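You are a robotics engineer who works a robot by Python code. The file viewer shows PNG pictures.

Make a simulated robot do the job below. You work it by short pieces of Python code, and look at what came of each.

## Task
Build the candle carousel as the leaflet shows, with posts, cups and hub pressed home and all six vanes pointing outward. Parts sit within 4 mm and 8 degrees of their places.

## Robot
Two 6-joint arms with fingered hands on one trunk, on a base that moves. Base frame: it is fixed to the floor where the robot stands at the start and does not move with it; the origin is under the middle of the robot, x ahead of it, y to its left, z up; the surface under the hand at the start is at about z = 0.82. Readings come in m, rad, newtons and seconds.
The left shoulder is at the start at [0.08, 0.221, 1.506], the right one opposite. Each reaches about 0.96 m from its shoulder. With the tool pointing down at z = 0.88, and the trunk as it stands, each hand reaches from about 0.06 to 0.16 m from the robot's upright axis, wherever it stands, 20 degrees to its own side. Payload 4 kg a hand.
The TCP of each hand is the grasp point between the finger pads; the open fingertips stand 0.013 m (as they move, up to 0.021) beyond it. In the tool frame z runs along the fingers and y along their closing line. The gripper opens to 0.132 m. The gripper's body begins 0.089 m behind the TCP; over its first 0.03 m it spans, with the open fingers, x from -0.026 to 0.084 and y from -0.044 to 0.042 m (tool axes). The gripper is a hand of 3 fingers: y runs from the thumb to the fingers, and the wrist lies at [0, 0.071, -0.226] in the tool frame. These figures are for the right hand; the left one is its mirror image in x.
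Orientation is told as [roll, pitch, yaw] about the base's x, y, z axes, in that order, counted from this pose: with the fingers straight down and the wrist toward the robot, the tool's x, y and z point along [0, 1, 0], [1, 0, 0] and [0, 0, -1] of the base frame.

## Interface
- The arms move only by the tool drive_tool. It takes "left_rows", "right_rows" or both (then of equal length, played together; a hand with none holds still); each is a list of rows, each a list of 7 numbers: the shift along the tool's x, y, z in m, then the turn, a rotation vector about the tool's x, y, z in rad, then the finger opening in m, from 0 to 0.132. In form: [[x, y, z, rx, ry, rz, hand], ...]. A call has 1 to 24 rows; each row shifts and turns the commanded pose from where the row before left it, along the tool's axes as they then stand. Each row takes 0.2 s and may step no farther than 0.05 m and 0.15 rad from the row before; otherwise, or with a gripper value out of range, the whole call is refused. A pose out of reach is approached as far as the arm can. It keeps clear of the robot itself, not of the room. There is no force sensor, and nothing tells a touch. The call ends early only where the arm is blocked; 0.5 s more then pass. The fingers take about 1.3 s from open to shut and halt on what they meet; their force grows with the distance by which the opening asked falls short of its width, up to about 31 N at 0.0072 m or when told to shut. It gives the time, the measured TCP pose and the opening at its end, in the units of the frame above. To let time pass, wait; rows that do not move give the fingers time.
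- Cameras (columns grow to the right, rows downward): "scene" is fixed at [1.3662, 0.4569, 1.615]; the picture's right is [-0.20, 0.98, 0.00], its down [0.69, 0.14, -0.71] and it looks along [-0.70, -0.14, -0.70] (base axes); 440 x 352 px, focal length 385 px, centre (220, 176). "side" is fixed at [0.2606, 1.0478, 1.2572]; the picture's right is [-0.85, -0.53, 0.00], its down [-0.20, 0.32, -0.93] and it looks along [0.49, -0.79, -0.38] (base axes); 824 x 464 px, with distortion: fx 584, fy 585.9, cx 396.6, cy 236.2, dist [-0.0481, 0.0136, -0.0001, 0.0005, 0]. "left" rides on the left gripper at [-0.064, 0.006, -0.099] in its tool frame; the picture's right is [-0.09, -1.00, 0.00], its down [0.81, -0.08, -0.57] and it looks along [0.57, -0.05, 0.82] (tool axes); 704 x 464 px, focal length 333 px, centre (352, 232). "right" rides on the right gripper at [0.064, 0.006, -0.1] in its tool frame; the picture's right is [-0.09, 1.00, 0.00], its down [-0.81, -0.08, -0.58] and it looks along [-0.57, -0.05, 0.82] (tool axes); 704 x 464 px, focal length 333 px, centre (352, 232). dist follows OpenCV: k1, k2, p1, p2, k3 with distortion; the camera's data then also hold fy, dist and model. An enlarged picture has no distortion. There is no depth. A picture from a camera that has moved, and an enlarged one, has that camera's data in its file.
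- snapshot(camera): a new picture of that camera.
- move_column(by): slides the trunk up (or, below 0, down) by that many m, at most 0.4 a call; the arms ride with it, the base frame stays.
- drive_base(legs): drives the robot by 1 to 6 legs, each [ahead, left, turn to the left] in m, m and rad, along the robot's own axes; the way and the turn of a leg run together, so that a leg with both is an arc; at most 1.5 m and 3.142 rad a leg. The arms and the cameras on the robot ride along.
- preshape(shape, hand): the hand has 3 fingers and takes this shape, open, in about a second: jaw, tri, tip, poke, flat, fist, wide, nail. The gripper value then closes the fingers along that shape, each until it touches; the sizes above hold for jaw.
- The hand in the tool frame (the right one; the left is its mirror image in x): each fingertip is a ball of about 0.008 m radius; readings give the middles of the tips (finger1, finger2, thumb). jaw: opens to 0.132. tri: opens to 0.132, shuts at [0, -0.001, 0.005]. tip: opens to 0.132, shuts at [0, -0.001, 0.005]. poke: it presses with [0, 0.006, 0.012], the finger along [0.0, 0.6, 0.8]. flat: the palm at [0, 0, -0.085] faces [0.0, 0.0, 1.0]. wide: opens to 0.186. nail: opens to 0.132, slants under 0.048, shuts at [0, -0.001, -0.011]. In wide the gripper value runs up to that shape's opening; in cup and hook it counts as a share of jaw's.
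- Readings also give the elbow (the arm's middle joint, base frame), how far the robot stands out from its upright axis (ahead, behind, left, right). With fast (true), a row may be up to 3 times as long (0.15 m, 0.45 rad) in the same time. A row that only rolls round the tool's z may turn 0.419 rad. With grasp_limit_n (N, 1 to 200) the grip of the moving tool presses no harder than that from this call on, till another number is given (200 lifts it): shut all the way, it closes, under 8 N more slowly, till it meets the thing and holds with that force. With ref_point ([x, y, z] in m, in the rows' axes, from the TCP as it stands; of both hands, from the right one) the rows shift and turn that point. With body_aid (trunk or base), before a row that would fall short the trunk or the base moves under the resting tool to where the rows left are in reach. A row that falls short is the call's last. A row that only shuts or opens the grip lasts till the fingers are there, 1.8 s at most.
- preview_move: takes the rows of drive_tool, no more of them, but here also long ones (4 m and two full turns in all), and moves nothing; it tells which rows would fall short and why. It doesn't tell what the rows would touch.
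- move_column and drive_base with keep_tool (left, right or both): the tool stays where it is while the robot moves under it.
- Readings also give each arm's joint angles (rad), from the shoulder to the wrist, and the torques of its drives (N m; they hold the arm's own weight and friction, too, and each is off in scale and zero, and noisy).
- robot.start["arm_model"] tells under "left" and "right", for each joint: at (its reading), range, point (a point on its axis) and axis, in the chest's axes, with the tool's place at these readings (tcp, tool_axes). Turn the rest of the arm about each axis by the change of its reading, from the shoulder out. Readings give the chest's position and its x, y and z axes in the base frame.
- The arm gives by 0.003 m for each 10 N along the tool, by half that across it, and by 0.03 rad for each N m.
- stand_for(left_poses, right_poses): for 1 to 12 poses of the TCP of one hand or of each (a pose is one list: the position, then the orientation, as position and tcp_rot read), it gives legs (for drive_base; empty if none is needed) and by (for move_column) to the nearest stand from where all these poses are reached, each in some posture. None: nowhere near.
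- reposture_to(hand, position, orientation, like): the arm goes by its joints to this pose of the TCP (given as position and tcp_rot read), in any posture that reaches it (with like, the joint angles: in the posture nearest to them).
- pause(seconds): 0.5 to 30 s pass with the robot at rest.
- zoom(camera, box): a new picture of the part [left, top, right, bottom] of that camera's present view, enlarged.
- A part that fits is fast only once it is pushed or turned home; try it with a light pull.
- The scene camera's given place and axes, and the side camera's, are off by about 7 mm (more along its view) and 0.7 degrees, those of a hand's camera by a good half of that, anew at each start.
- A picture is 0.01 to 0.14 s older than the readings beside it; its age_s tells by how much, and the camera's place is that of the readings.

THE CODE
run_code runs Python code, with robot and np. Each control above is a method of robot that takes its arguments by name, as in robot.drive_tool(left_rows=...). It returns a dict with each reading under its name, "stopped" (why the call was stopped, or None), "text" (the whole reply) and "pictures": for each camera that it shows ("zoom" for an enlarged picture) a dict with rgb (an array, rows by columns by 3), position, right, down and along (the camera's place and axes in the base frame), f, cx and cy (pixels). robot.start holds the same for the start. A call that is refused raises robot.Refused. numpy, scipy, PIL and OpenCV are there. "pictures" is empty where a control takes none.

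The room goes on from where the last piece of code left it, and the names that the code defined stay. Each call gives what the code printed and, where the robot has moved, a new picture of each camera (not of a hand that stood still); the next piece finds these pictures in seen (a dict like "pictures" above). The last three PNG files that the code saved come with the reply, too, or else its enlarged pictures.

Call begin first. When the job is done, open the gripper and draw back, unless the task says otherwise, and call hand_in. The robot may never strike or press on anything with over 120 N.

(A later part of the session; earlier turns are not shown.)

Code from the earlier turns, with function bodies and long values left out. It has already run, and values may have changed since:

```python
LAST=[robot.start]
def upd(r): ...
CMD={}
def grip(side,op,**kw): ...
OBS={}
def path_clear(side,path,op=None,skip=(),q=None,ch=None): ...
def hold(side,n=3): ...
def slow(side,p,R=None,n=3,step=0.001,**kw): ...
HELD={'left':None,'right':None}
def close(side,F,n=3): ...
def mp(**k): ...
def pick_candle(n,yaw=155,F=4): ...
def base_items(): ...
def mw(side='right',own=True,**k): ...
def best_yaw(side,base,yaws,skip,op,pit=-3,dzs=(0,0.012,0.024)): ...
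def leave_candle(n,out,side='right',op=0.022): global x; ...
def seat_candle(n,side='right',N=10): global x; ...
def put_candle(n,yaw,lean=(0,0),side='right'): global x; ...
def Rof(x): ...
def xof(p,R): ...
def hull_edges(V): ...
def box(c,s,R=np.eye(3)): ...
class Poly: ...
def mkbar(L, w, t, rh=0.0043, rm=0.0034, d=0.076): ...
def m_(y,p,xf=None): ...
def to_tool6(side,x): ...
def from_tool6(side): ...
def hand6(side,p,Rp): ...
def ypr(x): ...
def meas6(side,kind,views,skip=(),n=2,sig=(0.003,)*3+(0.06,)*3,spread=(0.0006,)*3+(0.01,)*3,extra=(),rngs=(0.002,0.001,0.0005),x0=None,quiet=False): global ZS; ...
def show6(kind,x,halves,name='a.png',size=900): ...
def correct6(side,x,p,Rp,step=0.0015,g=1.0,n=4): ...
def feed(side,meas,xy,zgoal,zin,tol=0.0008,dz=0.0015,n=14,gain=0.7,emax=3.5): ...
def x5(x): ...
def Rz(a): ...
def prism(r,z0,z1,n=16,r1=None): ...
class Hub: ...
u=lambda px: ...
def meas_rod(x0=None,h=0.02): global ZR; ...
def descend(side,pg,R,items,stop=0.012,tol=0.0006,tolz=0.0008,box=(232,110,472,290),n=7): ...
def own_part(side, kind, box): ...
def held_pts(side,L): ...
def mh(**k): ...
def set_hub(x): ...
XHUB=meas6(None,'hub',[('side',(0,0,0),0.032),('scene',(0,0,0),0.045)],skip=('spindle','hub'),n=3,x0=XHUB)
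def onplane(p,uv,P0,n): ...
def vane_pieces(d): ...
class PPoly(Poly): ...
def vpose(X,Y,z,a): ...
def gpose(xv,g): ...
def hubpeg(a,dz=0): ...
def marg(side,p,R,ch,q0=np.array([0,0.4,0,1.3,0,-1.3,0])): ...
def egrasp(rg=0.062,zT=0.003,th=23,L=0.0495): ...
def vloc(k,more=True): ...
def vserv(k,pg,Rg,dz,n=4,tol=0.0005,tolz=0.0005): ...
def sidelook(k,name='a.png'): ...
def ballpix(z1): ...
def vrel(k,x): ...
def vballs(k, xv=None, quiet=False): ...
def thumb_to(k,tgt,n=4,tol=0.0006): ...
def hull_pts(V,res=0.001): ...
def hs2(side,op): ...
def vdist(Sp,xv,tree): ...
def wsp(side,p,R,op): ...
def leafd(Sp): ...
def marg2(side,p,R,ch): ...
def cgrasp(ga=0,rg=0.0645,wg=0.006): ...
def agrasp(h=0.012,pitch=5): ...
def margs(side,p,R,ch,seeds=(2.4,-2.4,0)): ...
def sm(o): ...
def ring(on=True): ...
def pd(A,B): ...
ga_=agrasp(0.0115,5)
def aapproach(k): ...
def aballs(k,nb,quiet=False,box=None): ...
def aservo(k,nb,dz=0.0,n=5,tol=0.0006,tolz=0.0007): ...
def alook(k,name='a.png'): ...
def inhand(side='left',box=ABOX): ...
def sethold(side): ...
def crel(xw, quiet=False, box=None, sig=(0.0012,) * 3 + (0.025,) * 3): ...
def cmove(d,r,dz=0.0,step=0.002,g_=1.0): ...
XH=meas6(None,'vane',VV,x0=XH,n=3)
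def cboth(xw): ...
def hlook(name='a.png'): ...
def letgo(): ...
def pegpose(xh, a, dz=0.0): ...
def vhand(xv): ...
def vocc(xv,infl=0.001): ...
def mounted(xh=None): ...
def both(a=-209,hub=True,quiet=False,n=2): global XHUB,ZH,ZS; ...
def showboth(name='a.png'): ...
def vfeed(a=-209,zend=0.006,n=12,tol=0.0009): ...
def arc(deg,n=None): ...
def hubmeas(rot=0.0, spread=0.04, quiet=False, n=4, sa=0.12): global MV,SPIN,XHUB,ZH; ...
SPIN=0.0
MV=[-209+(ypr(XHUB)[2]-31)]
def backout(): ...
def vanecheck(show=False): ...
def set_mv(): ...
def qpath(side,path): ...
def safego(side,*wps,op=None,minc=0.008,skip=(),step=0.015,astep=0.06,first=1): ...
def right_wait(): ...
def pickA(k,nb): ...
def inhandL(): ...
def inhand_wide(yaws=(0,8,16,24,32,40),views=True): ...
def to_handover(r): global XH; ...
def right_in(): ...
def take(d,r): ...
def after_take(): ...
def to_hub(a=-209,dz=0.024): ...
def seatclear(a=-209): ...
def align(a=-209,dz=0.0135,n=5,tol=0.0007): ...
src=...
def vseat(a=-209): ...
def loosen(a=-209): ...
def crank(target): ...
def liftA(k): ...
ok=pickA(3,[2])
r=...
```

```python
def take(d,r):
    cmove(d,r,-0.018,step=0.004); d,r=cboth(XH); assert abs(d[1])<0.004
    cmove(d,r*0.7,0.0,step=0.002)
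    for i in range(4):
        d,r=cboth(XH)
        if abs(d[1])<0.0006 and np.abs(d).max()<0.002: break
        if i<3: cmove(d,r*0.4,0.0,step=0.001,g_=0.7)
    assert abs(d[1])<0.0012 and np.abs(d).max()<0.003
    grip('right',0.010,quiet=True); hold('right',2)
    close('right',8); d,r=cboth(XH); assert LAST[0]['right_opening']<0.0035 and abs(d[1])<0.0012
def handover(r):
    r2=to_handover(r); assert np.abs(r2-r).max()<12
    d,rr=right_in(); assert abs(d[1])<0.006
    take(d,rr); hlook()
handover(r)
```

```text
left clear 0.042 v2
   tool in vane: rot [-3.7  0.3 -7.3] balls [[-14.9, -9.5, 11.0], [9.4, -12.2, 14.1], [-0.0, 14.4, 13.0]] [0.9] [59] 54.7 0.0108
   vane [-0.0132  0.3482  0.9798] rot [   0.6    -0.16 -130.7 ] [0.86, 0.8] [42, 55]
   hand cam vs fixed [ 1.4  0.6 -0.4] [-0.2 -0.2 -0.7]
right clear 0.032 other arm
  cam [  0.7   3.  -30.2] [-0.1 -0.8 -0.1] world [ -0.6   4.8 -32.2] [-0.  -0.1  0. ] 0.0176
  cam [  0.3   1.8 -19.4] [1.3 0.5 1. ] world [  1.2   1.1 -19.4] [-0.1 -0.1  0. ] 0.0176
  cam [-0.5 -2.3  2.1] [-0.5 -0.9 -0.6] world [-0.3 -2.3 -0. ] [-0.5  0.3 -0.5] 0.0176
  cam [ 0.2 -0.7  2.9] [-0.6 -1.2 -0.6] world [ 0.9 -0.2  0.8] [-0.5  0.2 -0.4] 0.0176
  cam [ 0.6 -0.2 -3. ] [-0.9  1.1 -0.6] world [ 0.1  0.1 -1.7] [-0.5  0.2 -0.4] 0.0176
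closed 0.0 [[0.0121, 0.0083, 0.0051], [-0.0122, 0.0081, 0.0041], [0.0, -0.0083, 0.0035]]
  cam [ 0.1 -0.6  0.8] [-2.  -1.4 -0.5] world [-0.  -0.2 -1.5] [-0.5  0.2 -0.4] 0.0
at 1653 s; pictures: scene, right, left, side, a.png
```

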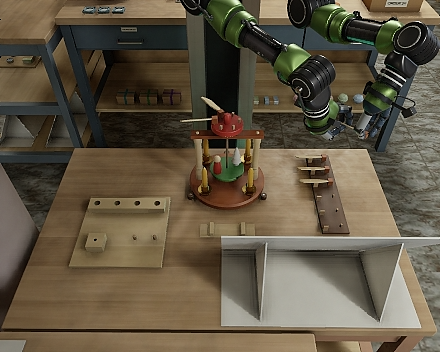

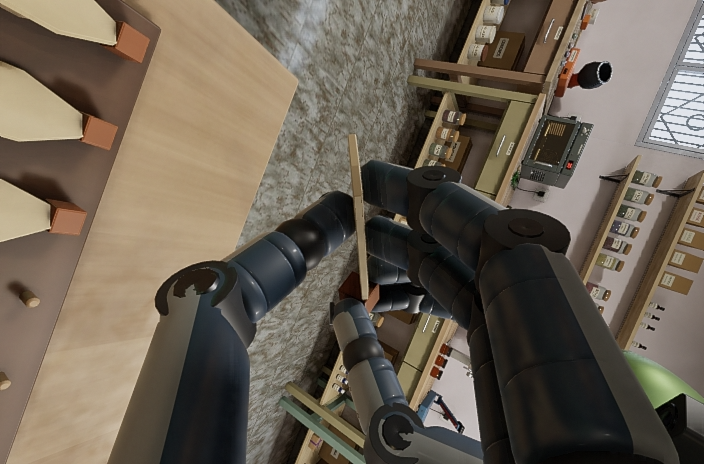

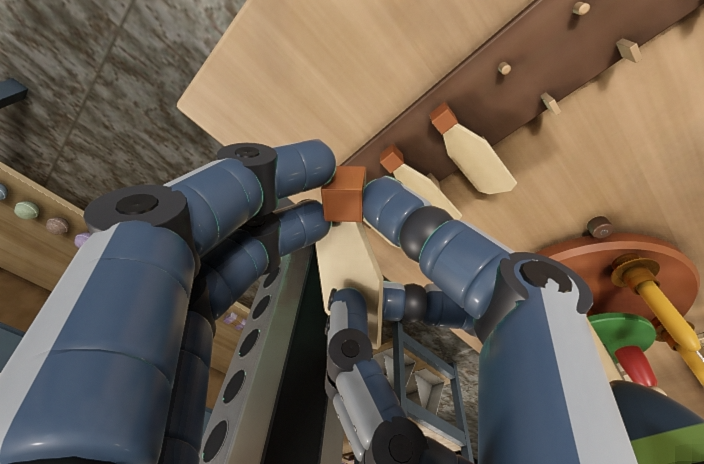

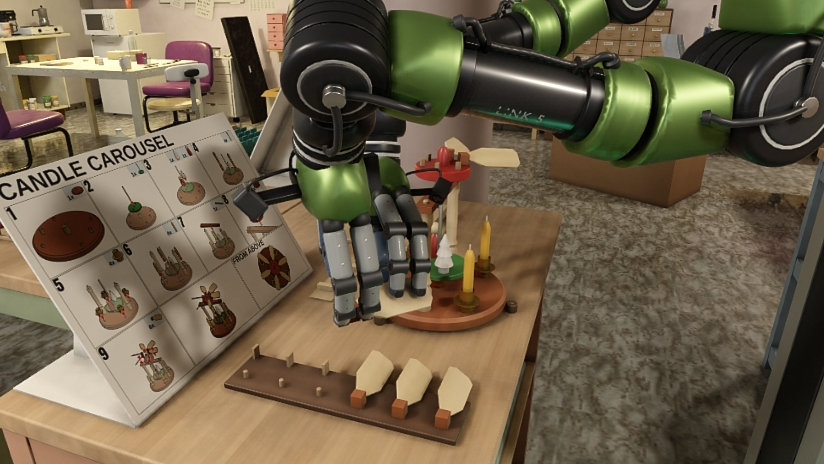

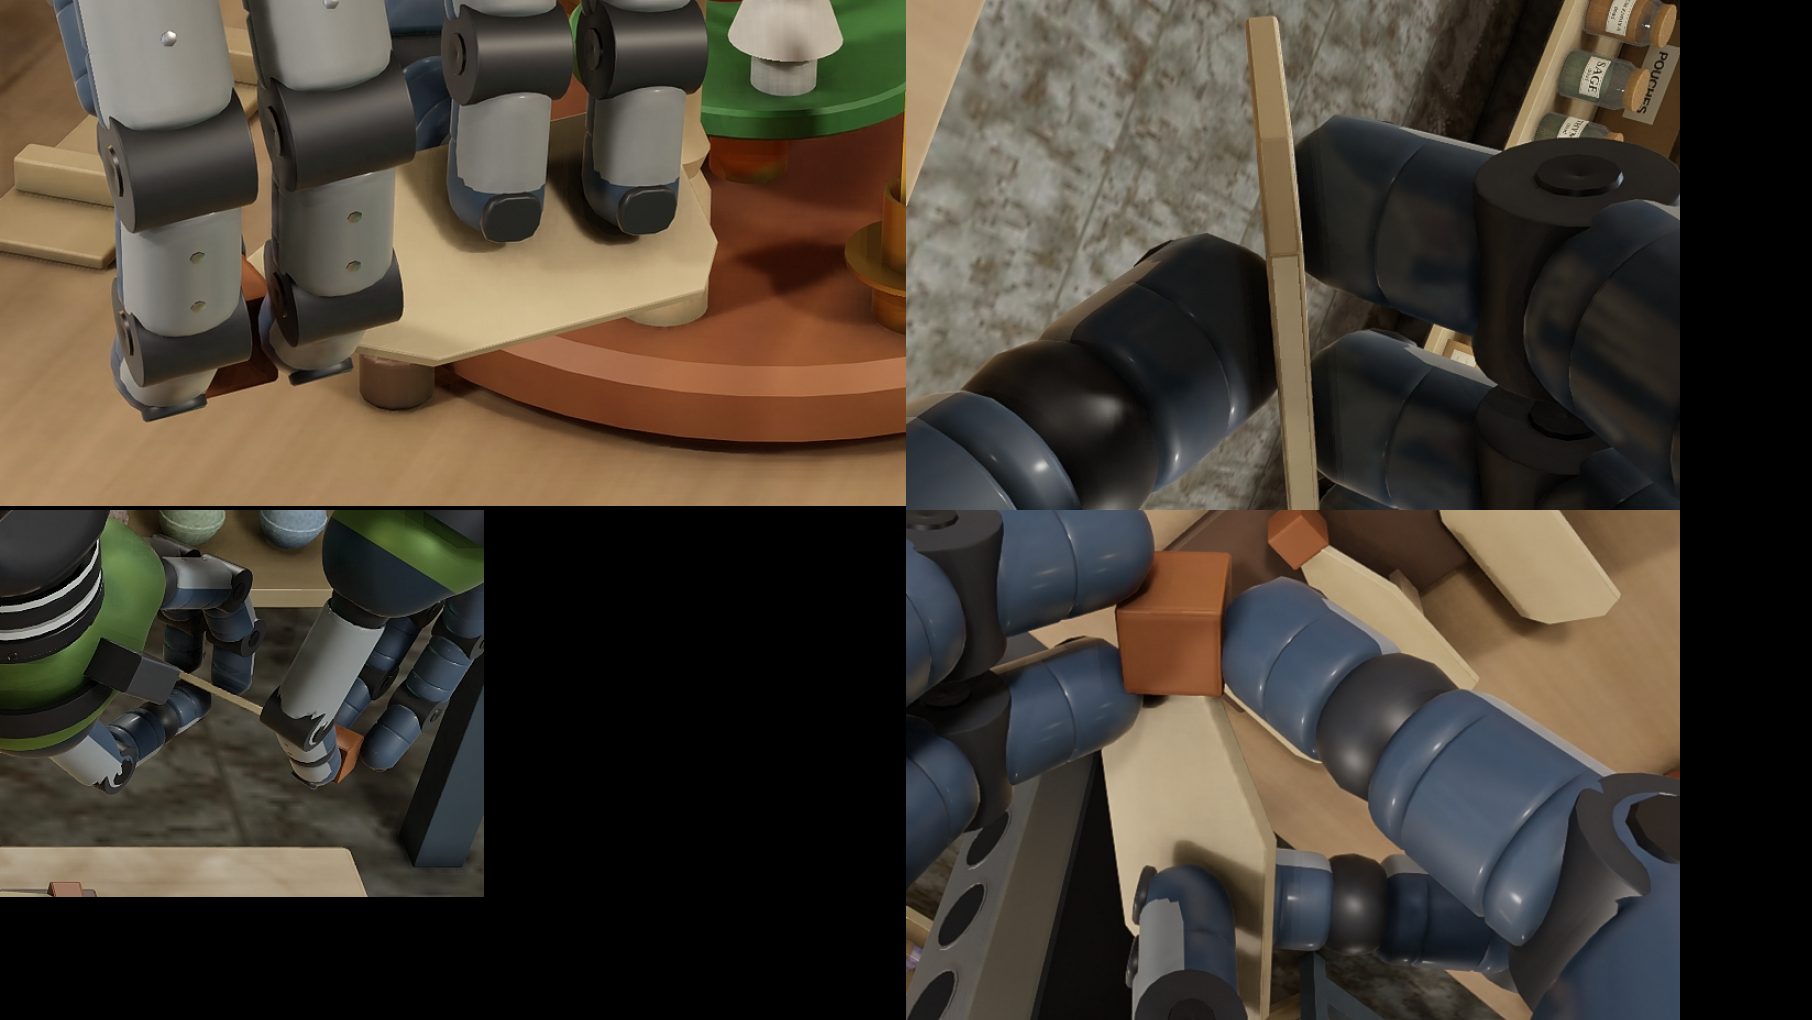

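```python
def left_aside():
    safego('left',gpose(vpose(0.05,0.40,1.04,-110),ga_),minc=0.015,step=0.02,astep=0.08)
after_take(); left_aside(); hubmeas(0,spread=0.02,sa=0.06); to_hub(); both(n=3); seatclear(); ok=align(); both(sr=0.025); print(ok); showboth()
```

```text
vane [-0.0127  0.3493  0.9804] rot [   2.71   -2.38 -130.05] hand [-57.4  -8.5  25.7] err [-2.   0.4  1.7] 0.0 [0.73, 0.7, 0.64] [45, 83, 81]
  moved [-1.1 -0.3  0.6] [2.3 0.8 0.6]
left clear 0.048 other arm
  hub [ 0.0052 -0.0058  1.0348] [ 0.4  -0.55 31.33] [0.68, 0.5] [157, 137] total spin 119.9 vanes [ -89. -149.]
right clear 0.008 hubp2
  hub [ 0.0052 -0.0059  1.0347] [ 0.52 -0.77 31.31] [0.66, 0.56] | vane off [ 4.3  2.1 26.8] [-0.3 -0.2 -1.2] [0.44, 0.69] [71, 85] hand [-56.   -8.9  22.9] err [-2.3  0.9  1.7]
room to neighbours [np.float64(0.0219), np.float64(0.0195)]
  hub [ 0.0052 -0.0059  1.0347] [ 0.52 -0.77 31.31] - | vane off [-0.8 -0.5 12.8] [ 0.3 -0.2 -0.6] [0.49, 0.7] [69, 86] hand [-57.3  -9.5  23.9] err [-2.9  0.9  2.1]
  hub [ 0.0052 -0.0059  1.0347] [ 0.52 -0.77 31.31] - | vane off [-0.4 -0.4 13.4] [ 0.4 -0.3 -0.6] [0.57, 0.7] [68, 86] hand [-54.9 -10.   23.6] err [-0.4  0.5  2.7]
  hub [ 0.0052 -0.0058  1.0347] [ 0.62 -0.68 31.26] [0.62, 0.52] | vane off [-0.4 -0.3 13.3] [ 0.5 -0.  -0.5] [0.62, 0.74] [68, 85] hand [-54.9  -9.9  23.5] err [-0.4  0.5  2.7]
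True
at 1674 s; pictures: scene, right, left, side, a.png
```

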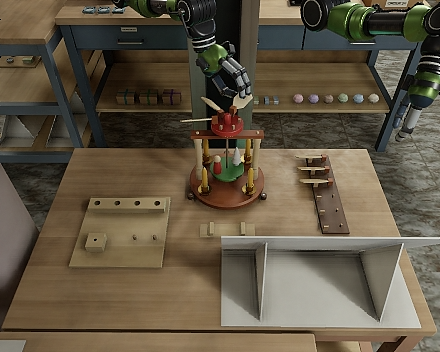

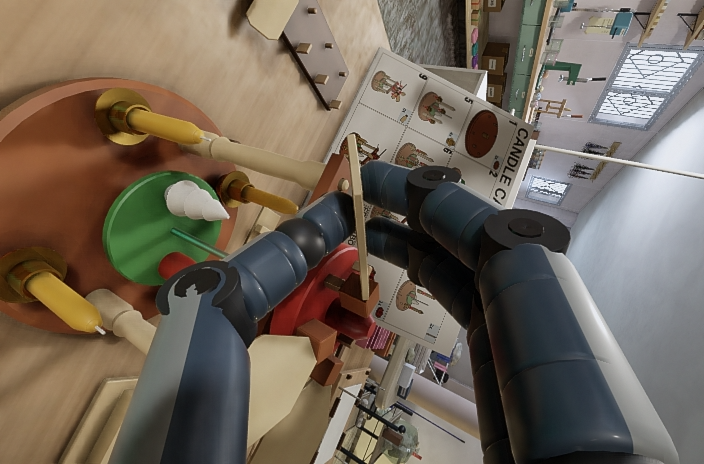

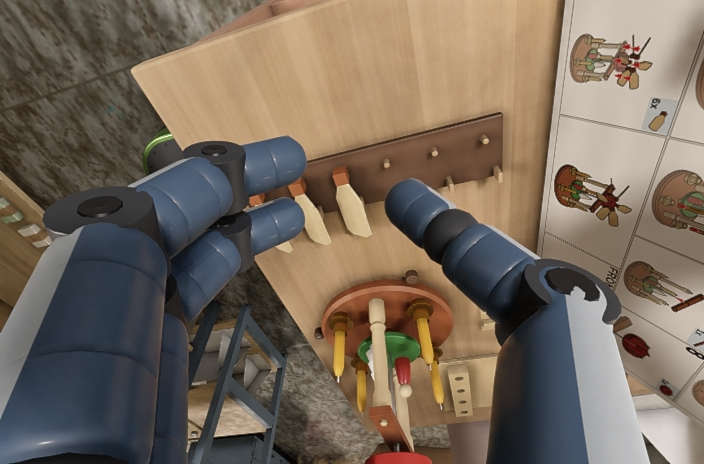

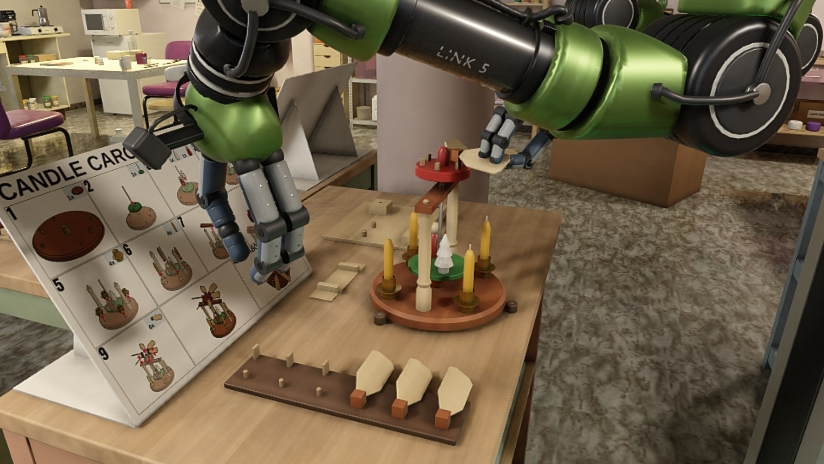

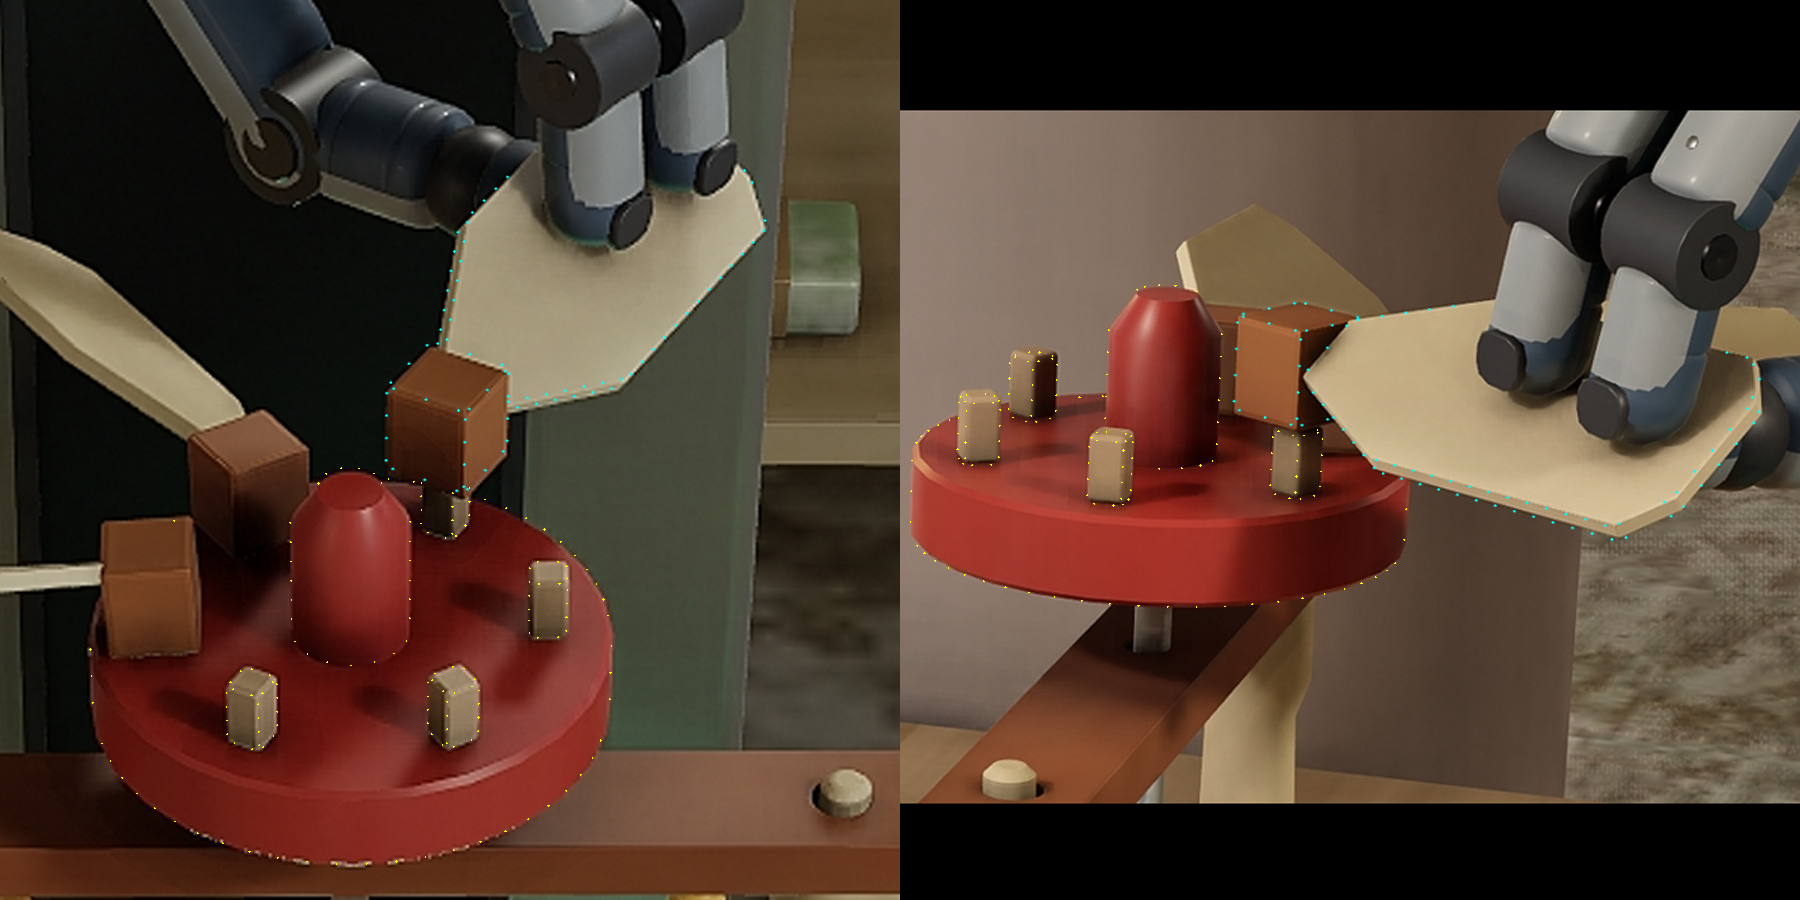

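```python
ok=vfeed() and vseat(); print(ok)
if ok: loosen()
else: showboth()
```

```text
hub [ 0.0052 -0.0058  1.0347] [ 0.62 -0.68 31.26] - | vane off [ 0.2 -0.1 11.3] [ 0.3  0.5 -0.2] [0.65, 0.69] [71, 85] hand [-57.2  -9.5  23.2] err [-2.7  1.6  1.5]
  hub [ 0.0052 -0.0059  1.0347] [ 0.59 -0.69 31.34] [0.64, 0.51] | vane off [0.4 0.2 9.2] [0.  0.6 0.2] [0.58, 0.67] [71, 85] hand [-55.5  -8.2  23.4] err [-1.8 -0.1 -0.1]
  hub [ 0.0056 -0.0059  1.0348] [ 0.52 -0.61 31.42] [0.66, 0.51] | vane off [-0.1  0.3  8.4] [-0.2  0.7  0.2] [0.58, 0.67] [69, 84] hand [-56.   -7.5  23.3] err [-1.7 -0.4 -0. ]
  hub [ 0.0058 -0.0058  1.0348] [ 0.59 -0.44 31.45] [0.64, 0.52] | vane off [-0.1  0.1  7.4] [-0.   0.6 -0.1] [0.53, 0.64] [70, 86] hand [-56.3  -9.4  23.9] err [-1.7  0.2  2.6]
  hub [ 0.0058 -0.0059  1.0347] [ 0.56 -0.45 31.67] [0.63, 0.53] | vane off [ 0.  -0.2  4.9] [-0.1  0.2 -0.4] [0.64, 0.54] [64, 82] hand [-56.4  -9.9  22.3] err [-1.1  1.8  1.1]
  hub [ 0.006  -0.0059  1.0348] [ 0.63 -0.48 31.54] [0.65, 0.52] | vane off [-0.   0.2  2.6] [-0.5  0.2 -0.7] [0.52, 0.65] [64, 85] hand [-55.4  -9.8  24.2] err [-0.8 -0.2  1.3]
  hub [ 0.0052 -0.0059  1.0347] [ 0.6  -0.73 31.65] [0.64, 0.54] | vane off [ 0.  -0.4  1.3] [-0.3  0.  -0.7] [0.59, 0.67] [68, 84] hand [-57.4 -10.2  23.8] err [-3.1  1.4  1.5]
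  hub [ 0.006  -0.0059  1.0347] [ 0.51 -0.6  31.58] [0.68, 0.56] | vane off [-0.1 -0.2  1. ] [-0.6  0.2 -0.5] [0.62, 0.52] [71, 86] hand [-56.2 -10.5  23.7] err [-1.   1.2  2.3]
True
  hub [ 0.0052 -0.0058  1.0347] [ 0.7  -0.76 31.55] [0.66, 0.46] [130, 124] total spin 119.8 vanes [ -89. -149. -208.]
  vane at -89 off [-0.1 -0.3  1.4] rot [-0.7  3.4 -0.1] [0.89, 0.67] [45, 48]
  vane at -149 off [-0.   0.4  1.5] rot [0.2 3.7 0.1] [0.86, 0.7] [91, 27]
  vane at -208 off [ 0.  -0.2  1.4] rot [ 0.   4.1 -0. ] [0.46, 0.61] [68, 85]
at 1684 s; pictures: scene, right, side, a.png
```

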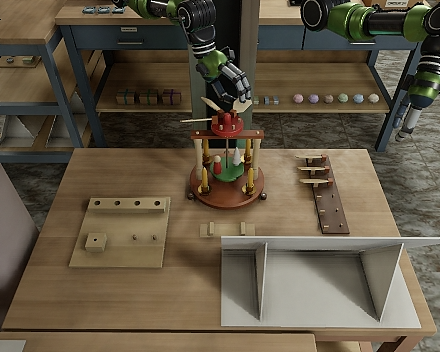

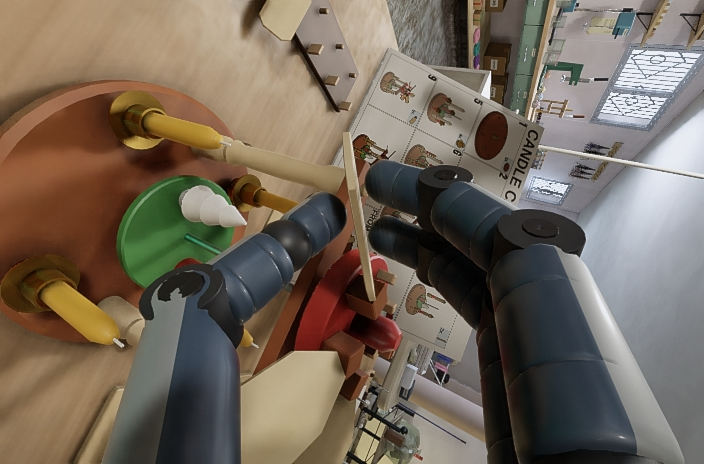

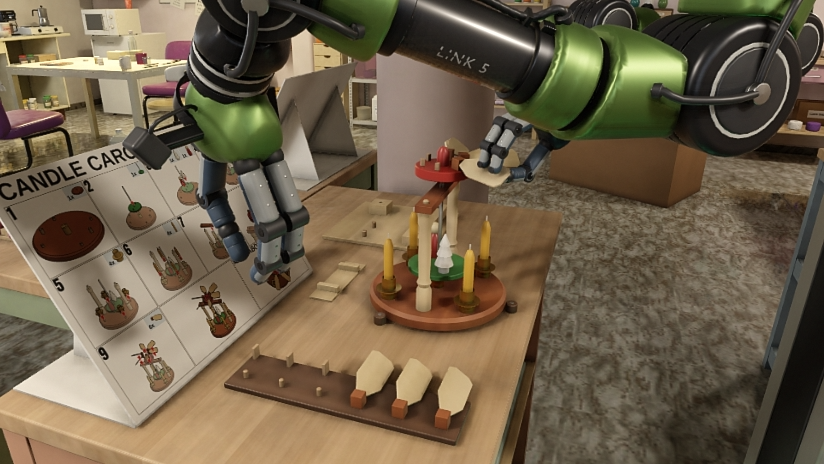

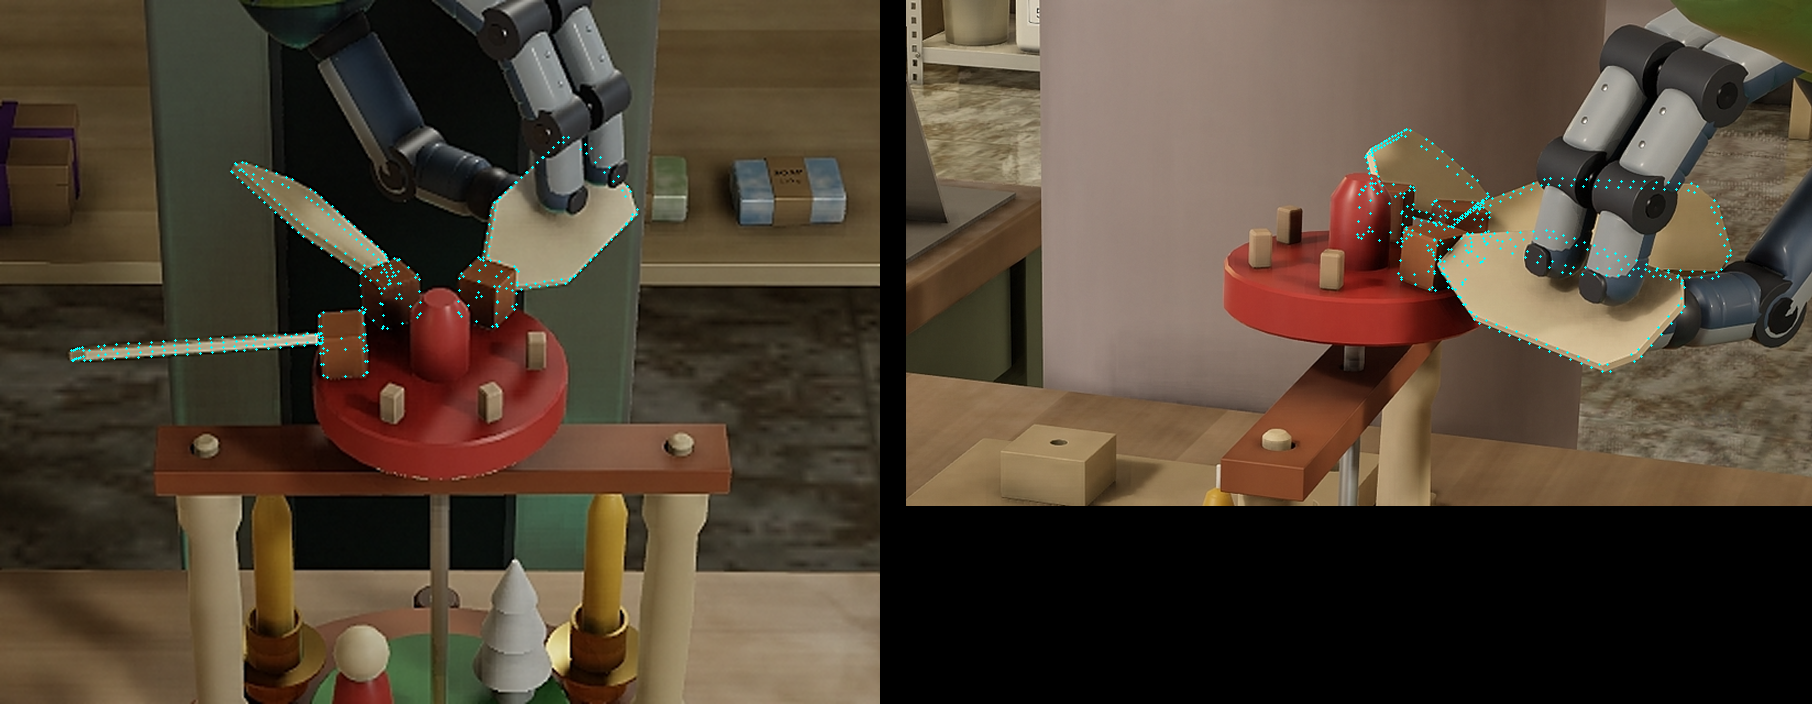

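```python
crank(180);
```

```text
hub [ 0.0051 -0.0059  1.0346] [ 0.97 -0.61  3.66] [0.7, 0.6] [132, 129] total spin 151.9 vanes [ -57. -117. -176.]
  hub [ 0.0055 -0.0058  1.0347] [ 0.82 -0.51 31.7 ] [0.64, 0.59] [121, 129] total spin 180.0 vanes [ -29.  -89. -148.]
backout clear ((0.0118, 'mv1_0', 1), np.float64(2.106431049361158e-08))
  hub [ 0.0054 -0.0058  1.0348] [ 0.66 -0.5  31.81] [0.63, 0.59] [123, 129] total spin 180.1 vanes [ -29.  -88. -148.]
  vane at -29 off [ 0.  -0.2  1.6] rot [-0.3  3.6  0.2] [0.74, 0.83] [105, 92]
  vane at -88 off [0.1 0.2 1.3] rot [-0.4  3.6 -0. ] [0.77, 0.81] [44, 52]
  vane at -148 off [-0.   0.4  1.4] rot [-0.6  4.1 -0.2] [0.86, 0.67] [84, 95]
at 1694 s; pictures: scene, right, side, a.png
```

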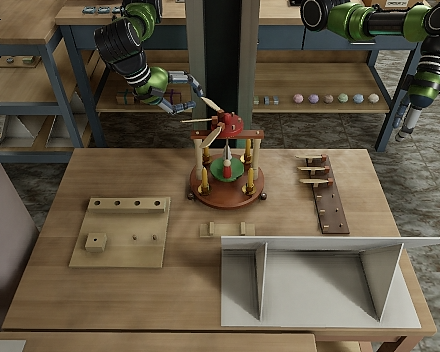

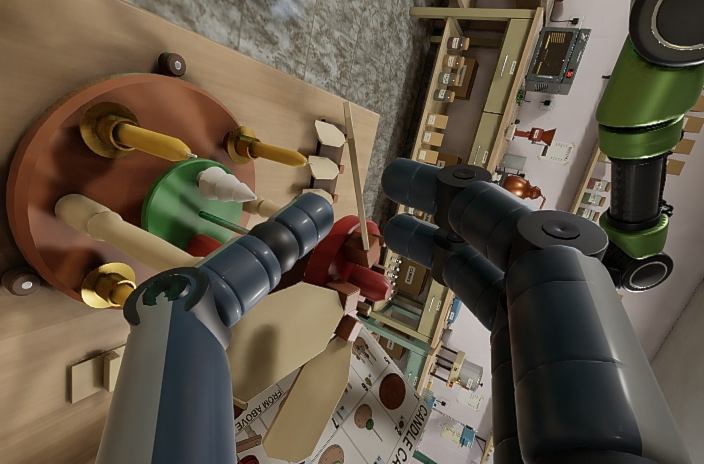

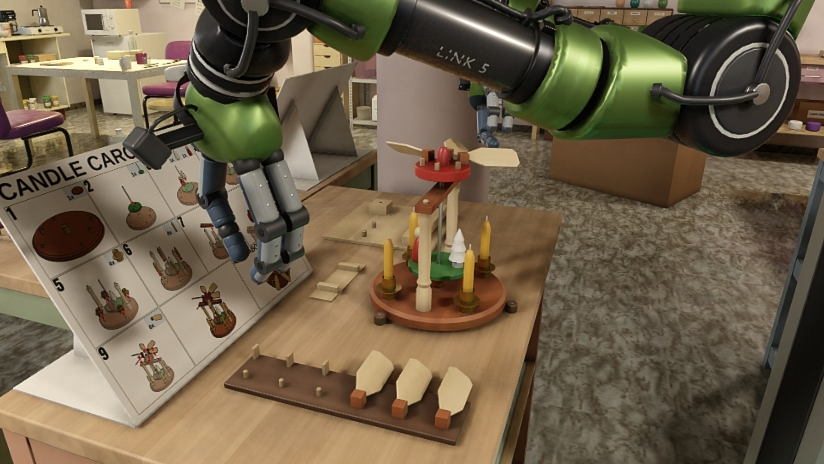

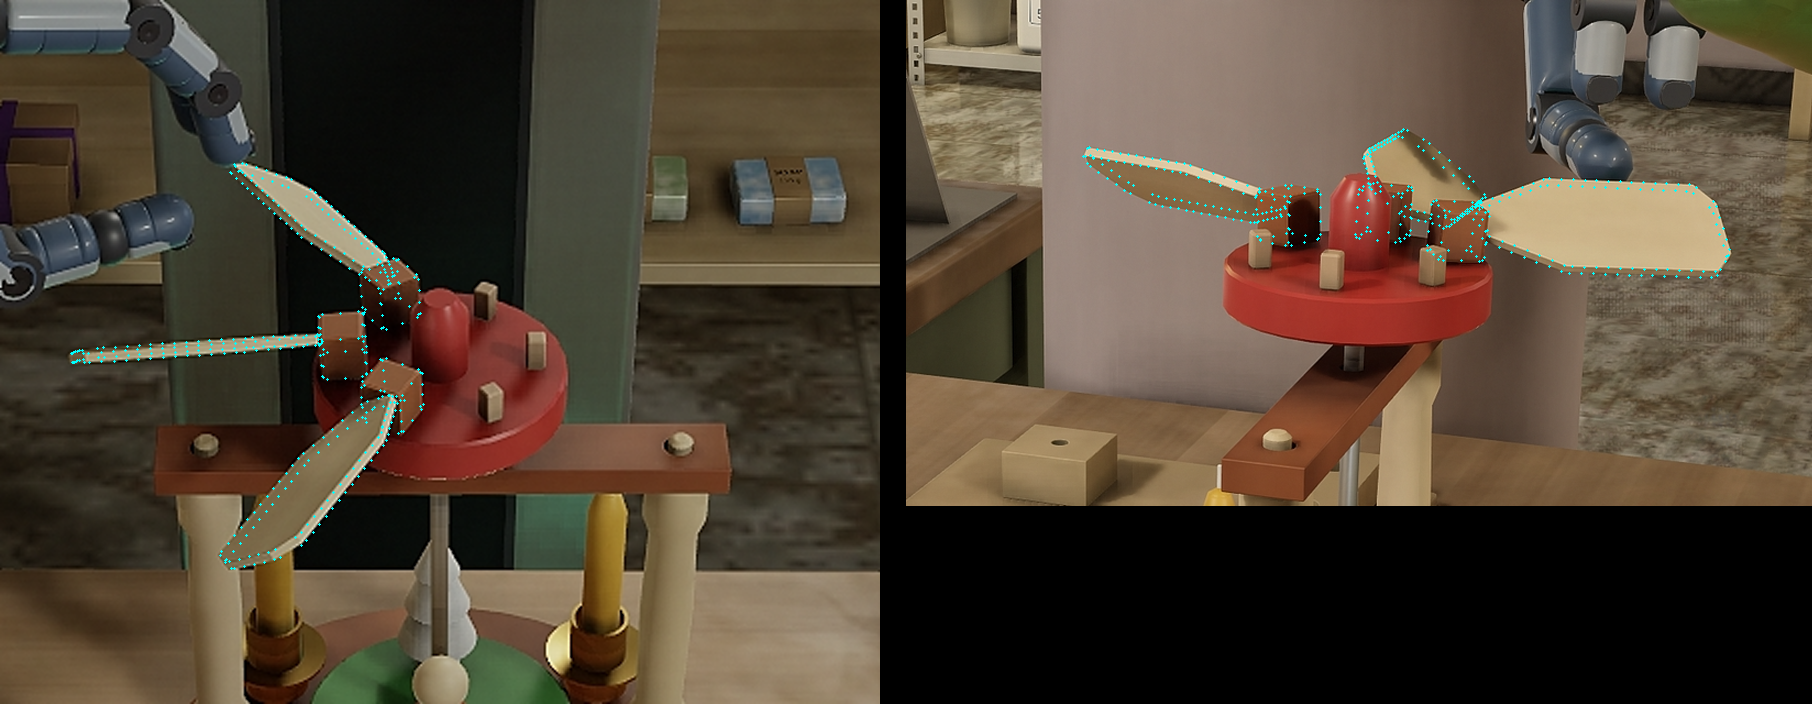

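```python
ga_=(ga_[0]+[0.0004,0,0],ga_[1])
right_wait(); ok=pickA(2,[1]); print(ok)
if ok:
    r=liftA(2); alook(2)
```

```text
right clear 0.028 mv2_3
left clear 0.004 v2
  off [ 0.5  3.4 19.2] rot [ 0.   0.1 -0. ] vis-read [ 0.4  0.4 -0.1] [0.9] [82] err [ 3.  -0.3 -2.6]
  off [ 1.4 -1.3  2.5] rot [ 0.   0.1 -0. ] vis-read [ 0.8 -0.8 -0.8] [0.88] [98] err [ 1.6 -0.7 -1.4]
  off [-0.2  0.3  0.9] rot [ 0.   0.1 -0. ] vis-read [ 0.9  0.3 -0.7] [0.89] [94] err [ 1.7 -1.5 -0.7]
  off [ 0.1  0.1 -0.4] rot [ 0.   0.1 -0. ] vis-read [-0.1  0.6 -0.4] [0.84] [91] err [ 2.7 -2.  -1.5]
True
closed 0.0091 [[-0.012, 0.0134, 0.0043], [0.0122, 0.0125, 0.0055], [0.0001, -0.0133, 0.0037]]
   tool in vane: rot [-2.7  0.9 -1.5] balls [[-12.3, -11.7, 11.8], [12.0, -11.4, 12.3], [0.4, 14.7, 12.0]] [0.92] [64] 57.4 0.0091
   tool in vane: rot [-5.8 -1.  -2. ] balls [[-12.3, -10.9, 13.0], [11.9, -10.7, 14.3], [0.6, 15.5, 12.2]] [0.87] [61] 55.4 0.0088
   tool in vane: rot [-5.4 -1.5 -1.7] balls [[-12.9, -11.6, 11.5], [11.3, -10.5, 14.1], [-0.5, 14.7, 11.7]] [0.85] [59] 51.8 0.0086
   tool in vane: rot [-4.3 -0.6 -1.5] balls [[-12.8, -11.9, 11.4], [11.5, -10.8, 13.6], [0.1, 15.0, 12.5]] [0.86] [63] 55.2 0.0093
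drift [1.1 1.  0.2]
at 1718 s; pictures: scene, right, left, side, a.png
```

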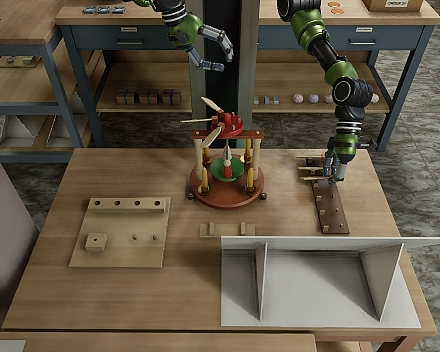

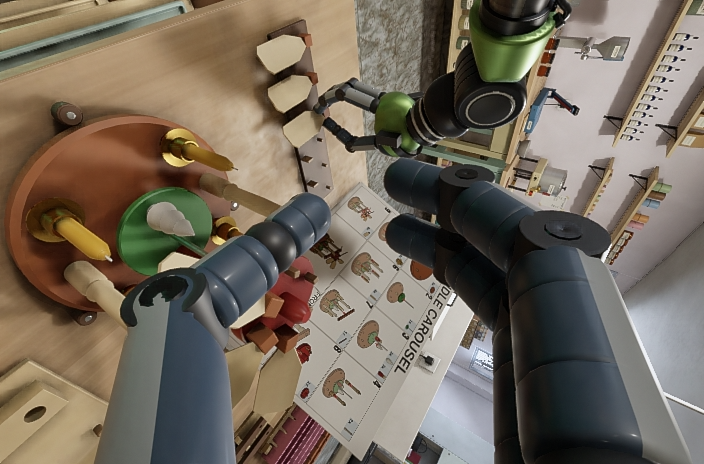

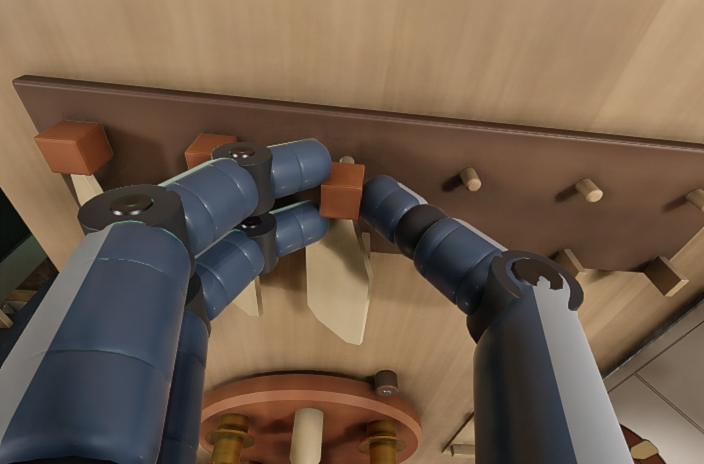

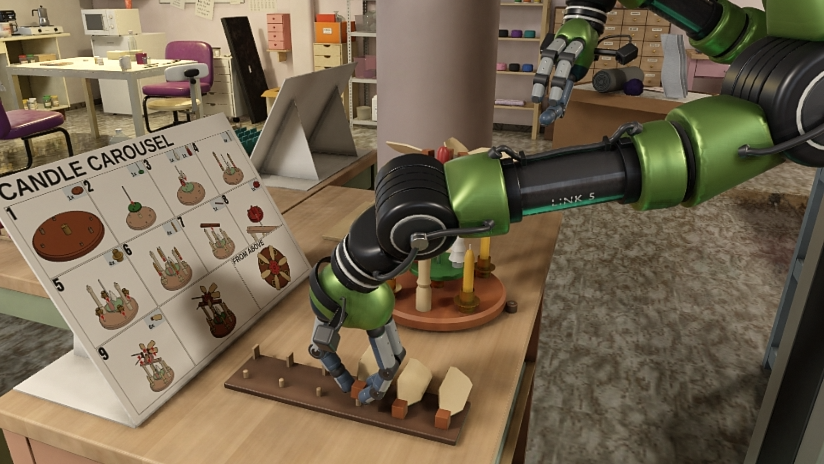

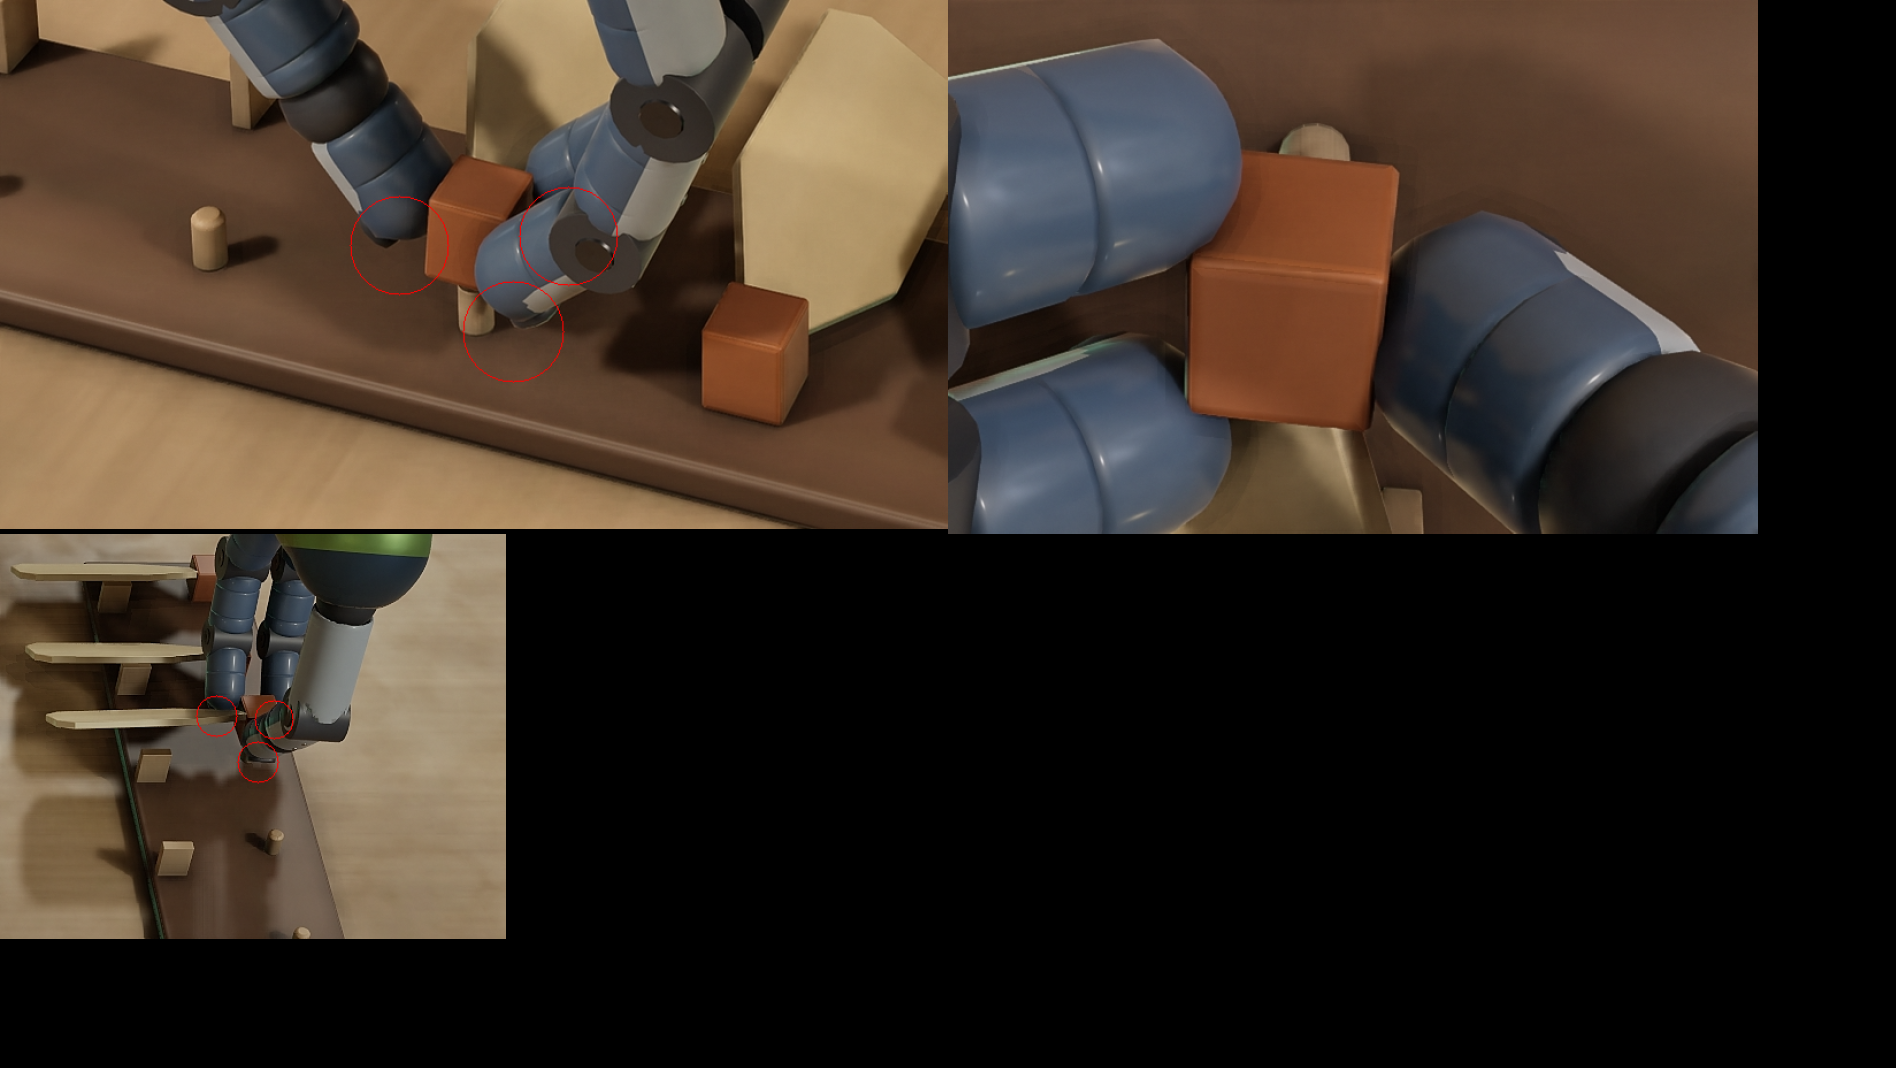

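```python
handover(r)
```

```text
left clear 0.038 v1
   tool in vane: rot [-4.4 -0.8 -0.8] balls [[-13.0, -10.7, 11.7], [11.1, -10.6, 14.1], [-0.5, 15.1, 12.9]] [0.86] [64] 57.9 0.0088
   vane [-0.0124  0.3484  0.9795] rot [   0.99   -0.05 -133.39] [0.88, 0.59] [40, 56]
   hand cam vs fixed [-0.2 -0.2 -0.7] [-0.2 -0.4 -0.5]
right clear 0.03 other arm
  cam [  0.6   3.3 -31.3] [-0.4 -0.1  1.2] world [  0.5   3.1 -32.1] [0.1 0.1 0.1] 0.0193
  cam [ -0.4  -0.9 -18.3] [-0.4  0.1  0.2] world [  0.1  -1.1 -19.8] [ 0.1  0.1 -0.9] 0.0193
  cam [-0.   0.   0.4] [-0.7  1.5 -0.4] world [ 0.3 -0.3  1.3] [ 0.3  0.  -0.9] 0.0193
closed 0.0 [[0.012, 0.0083, 0.0054], [-0.0124, 0.0083, 0.0052], [0.0003, -0.008, 0.004]]
  cam [-0.2 -0.7  1. ] [ 0.4  0.1 -0.4] world [ 0.2 -0.4  1.3] [ 0.2  0.  -0.9] 0.0
at 1735 s; pictures: scene, right, left, side, a.png
```

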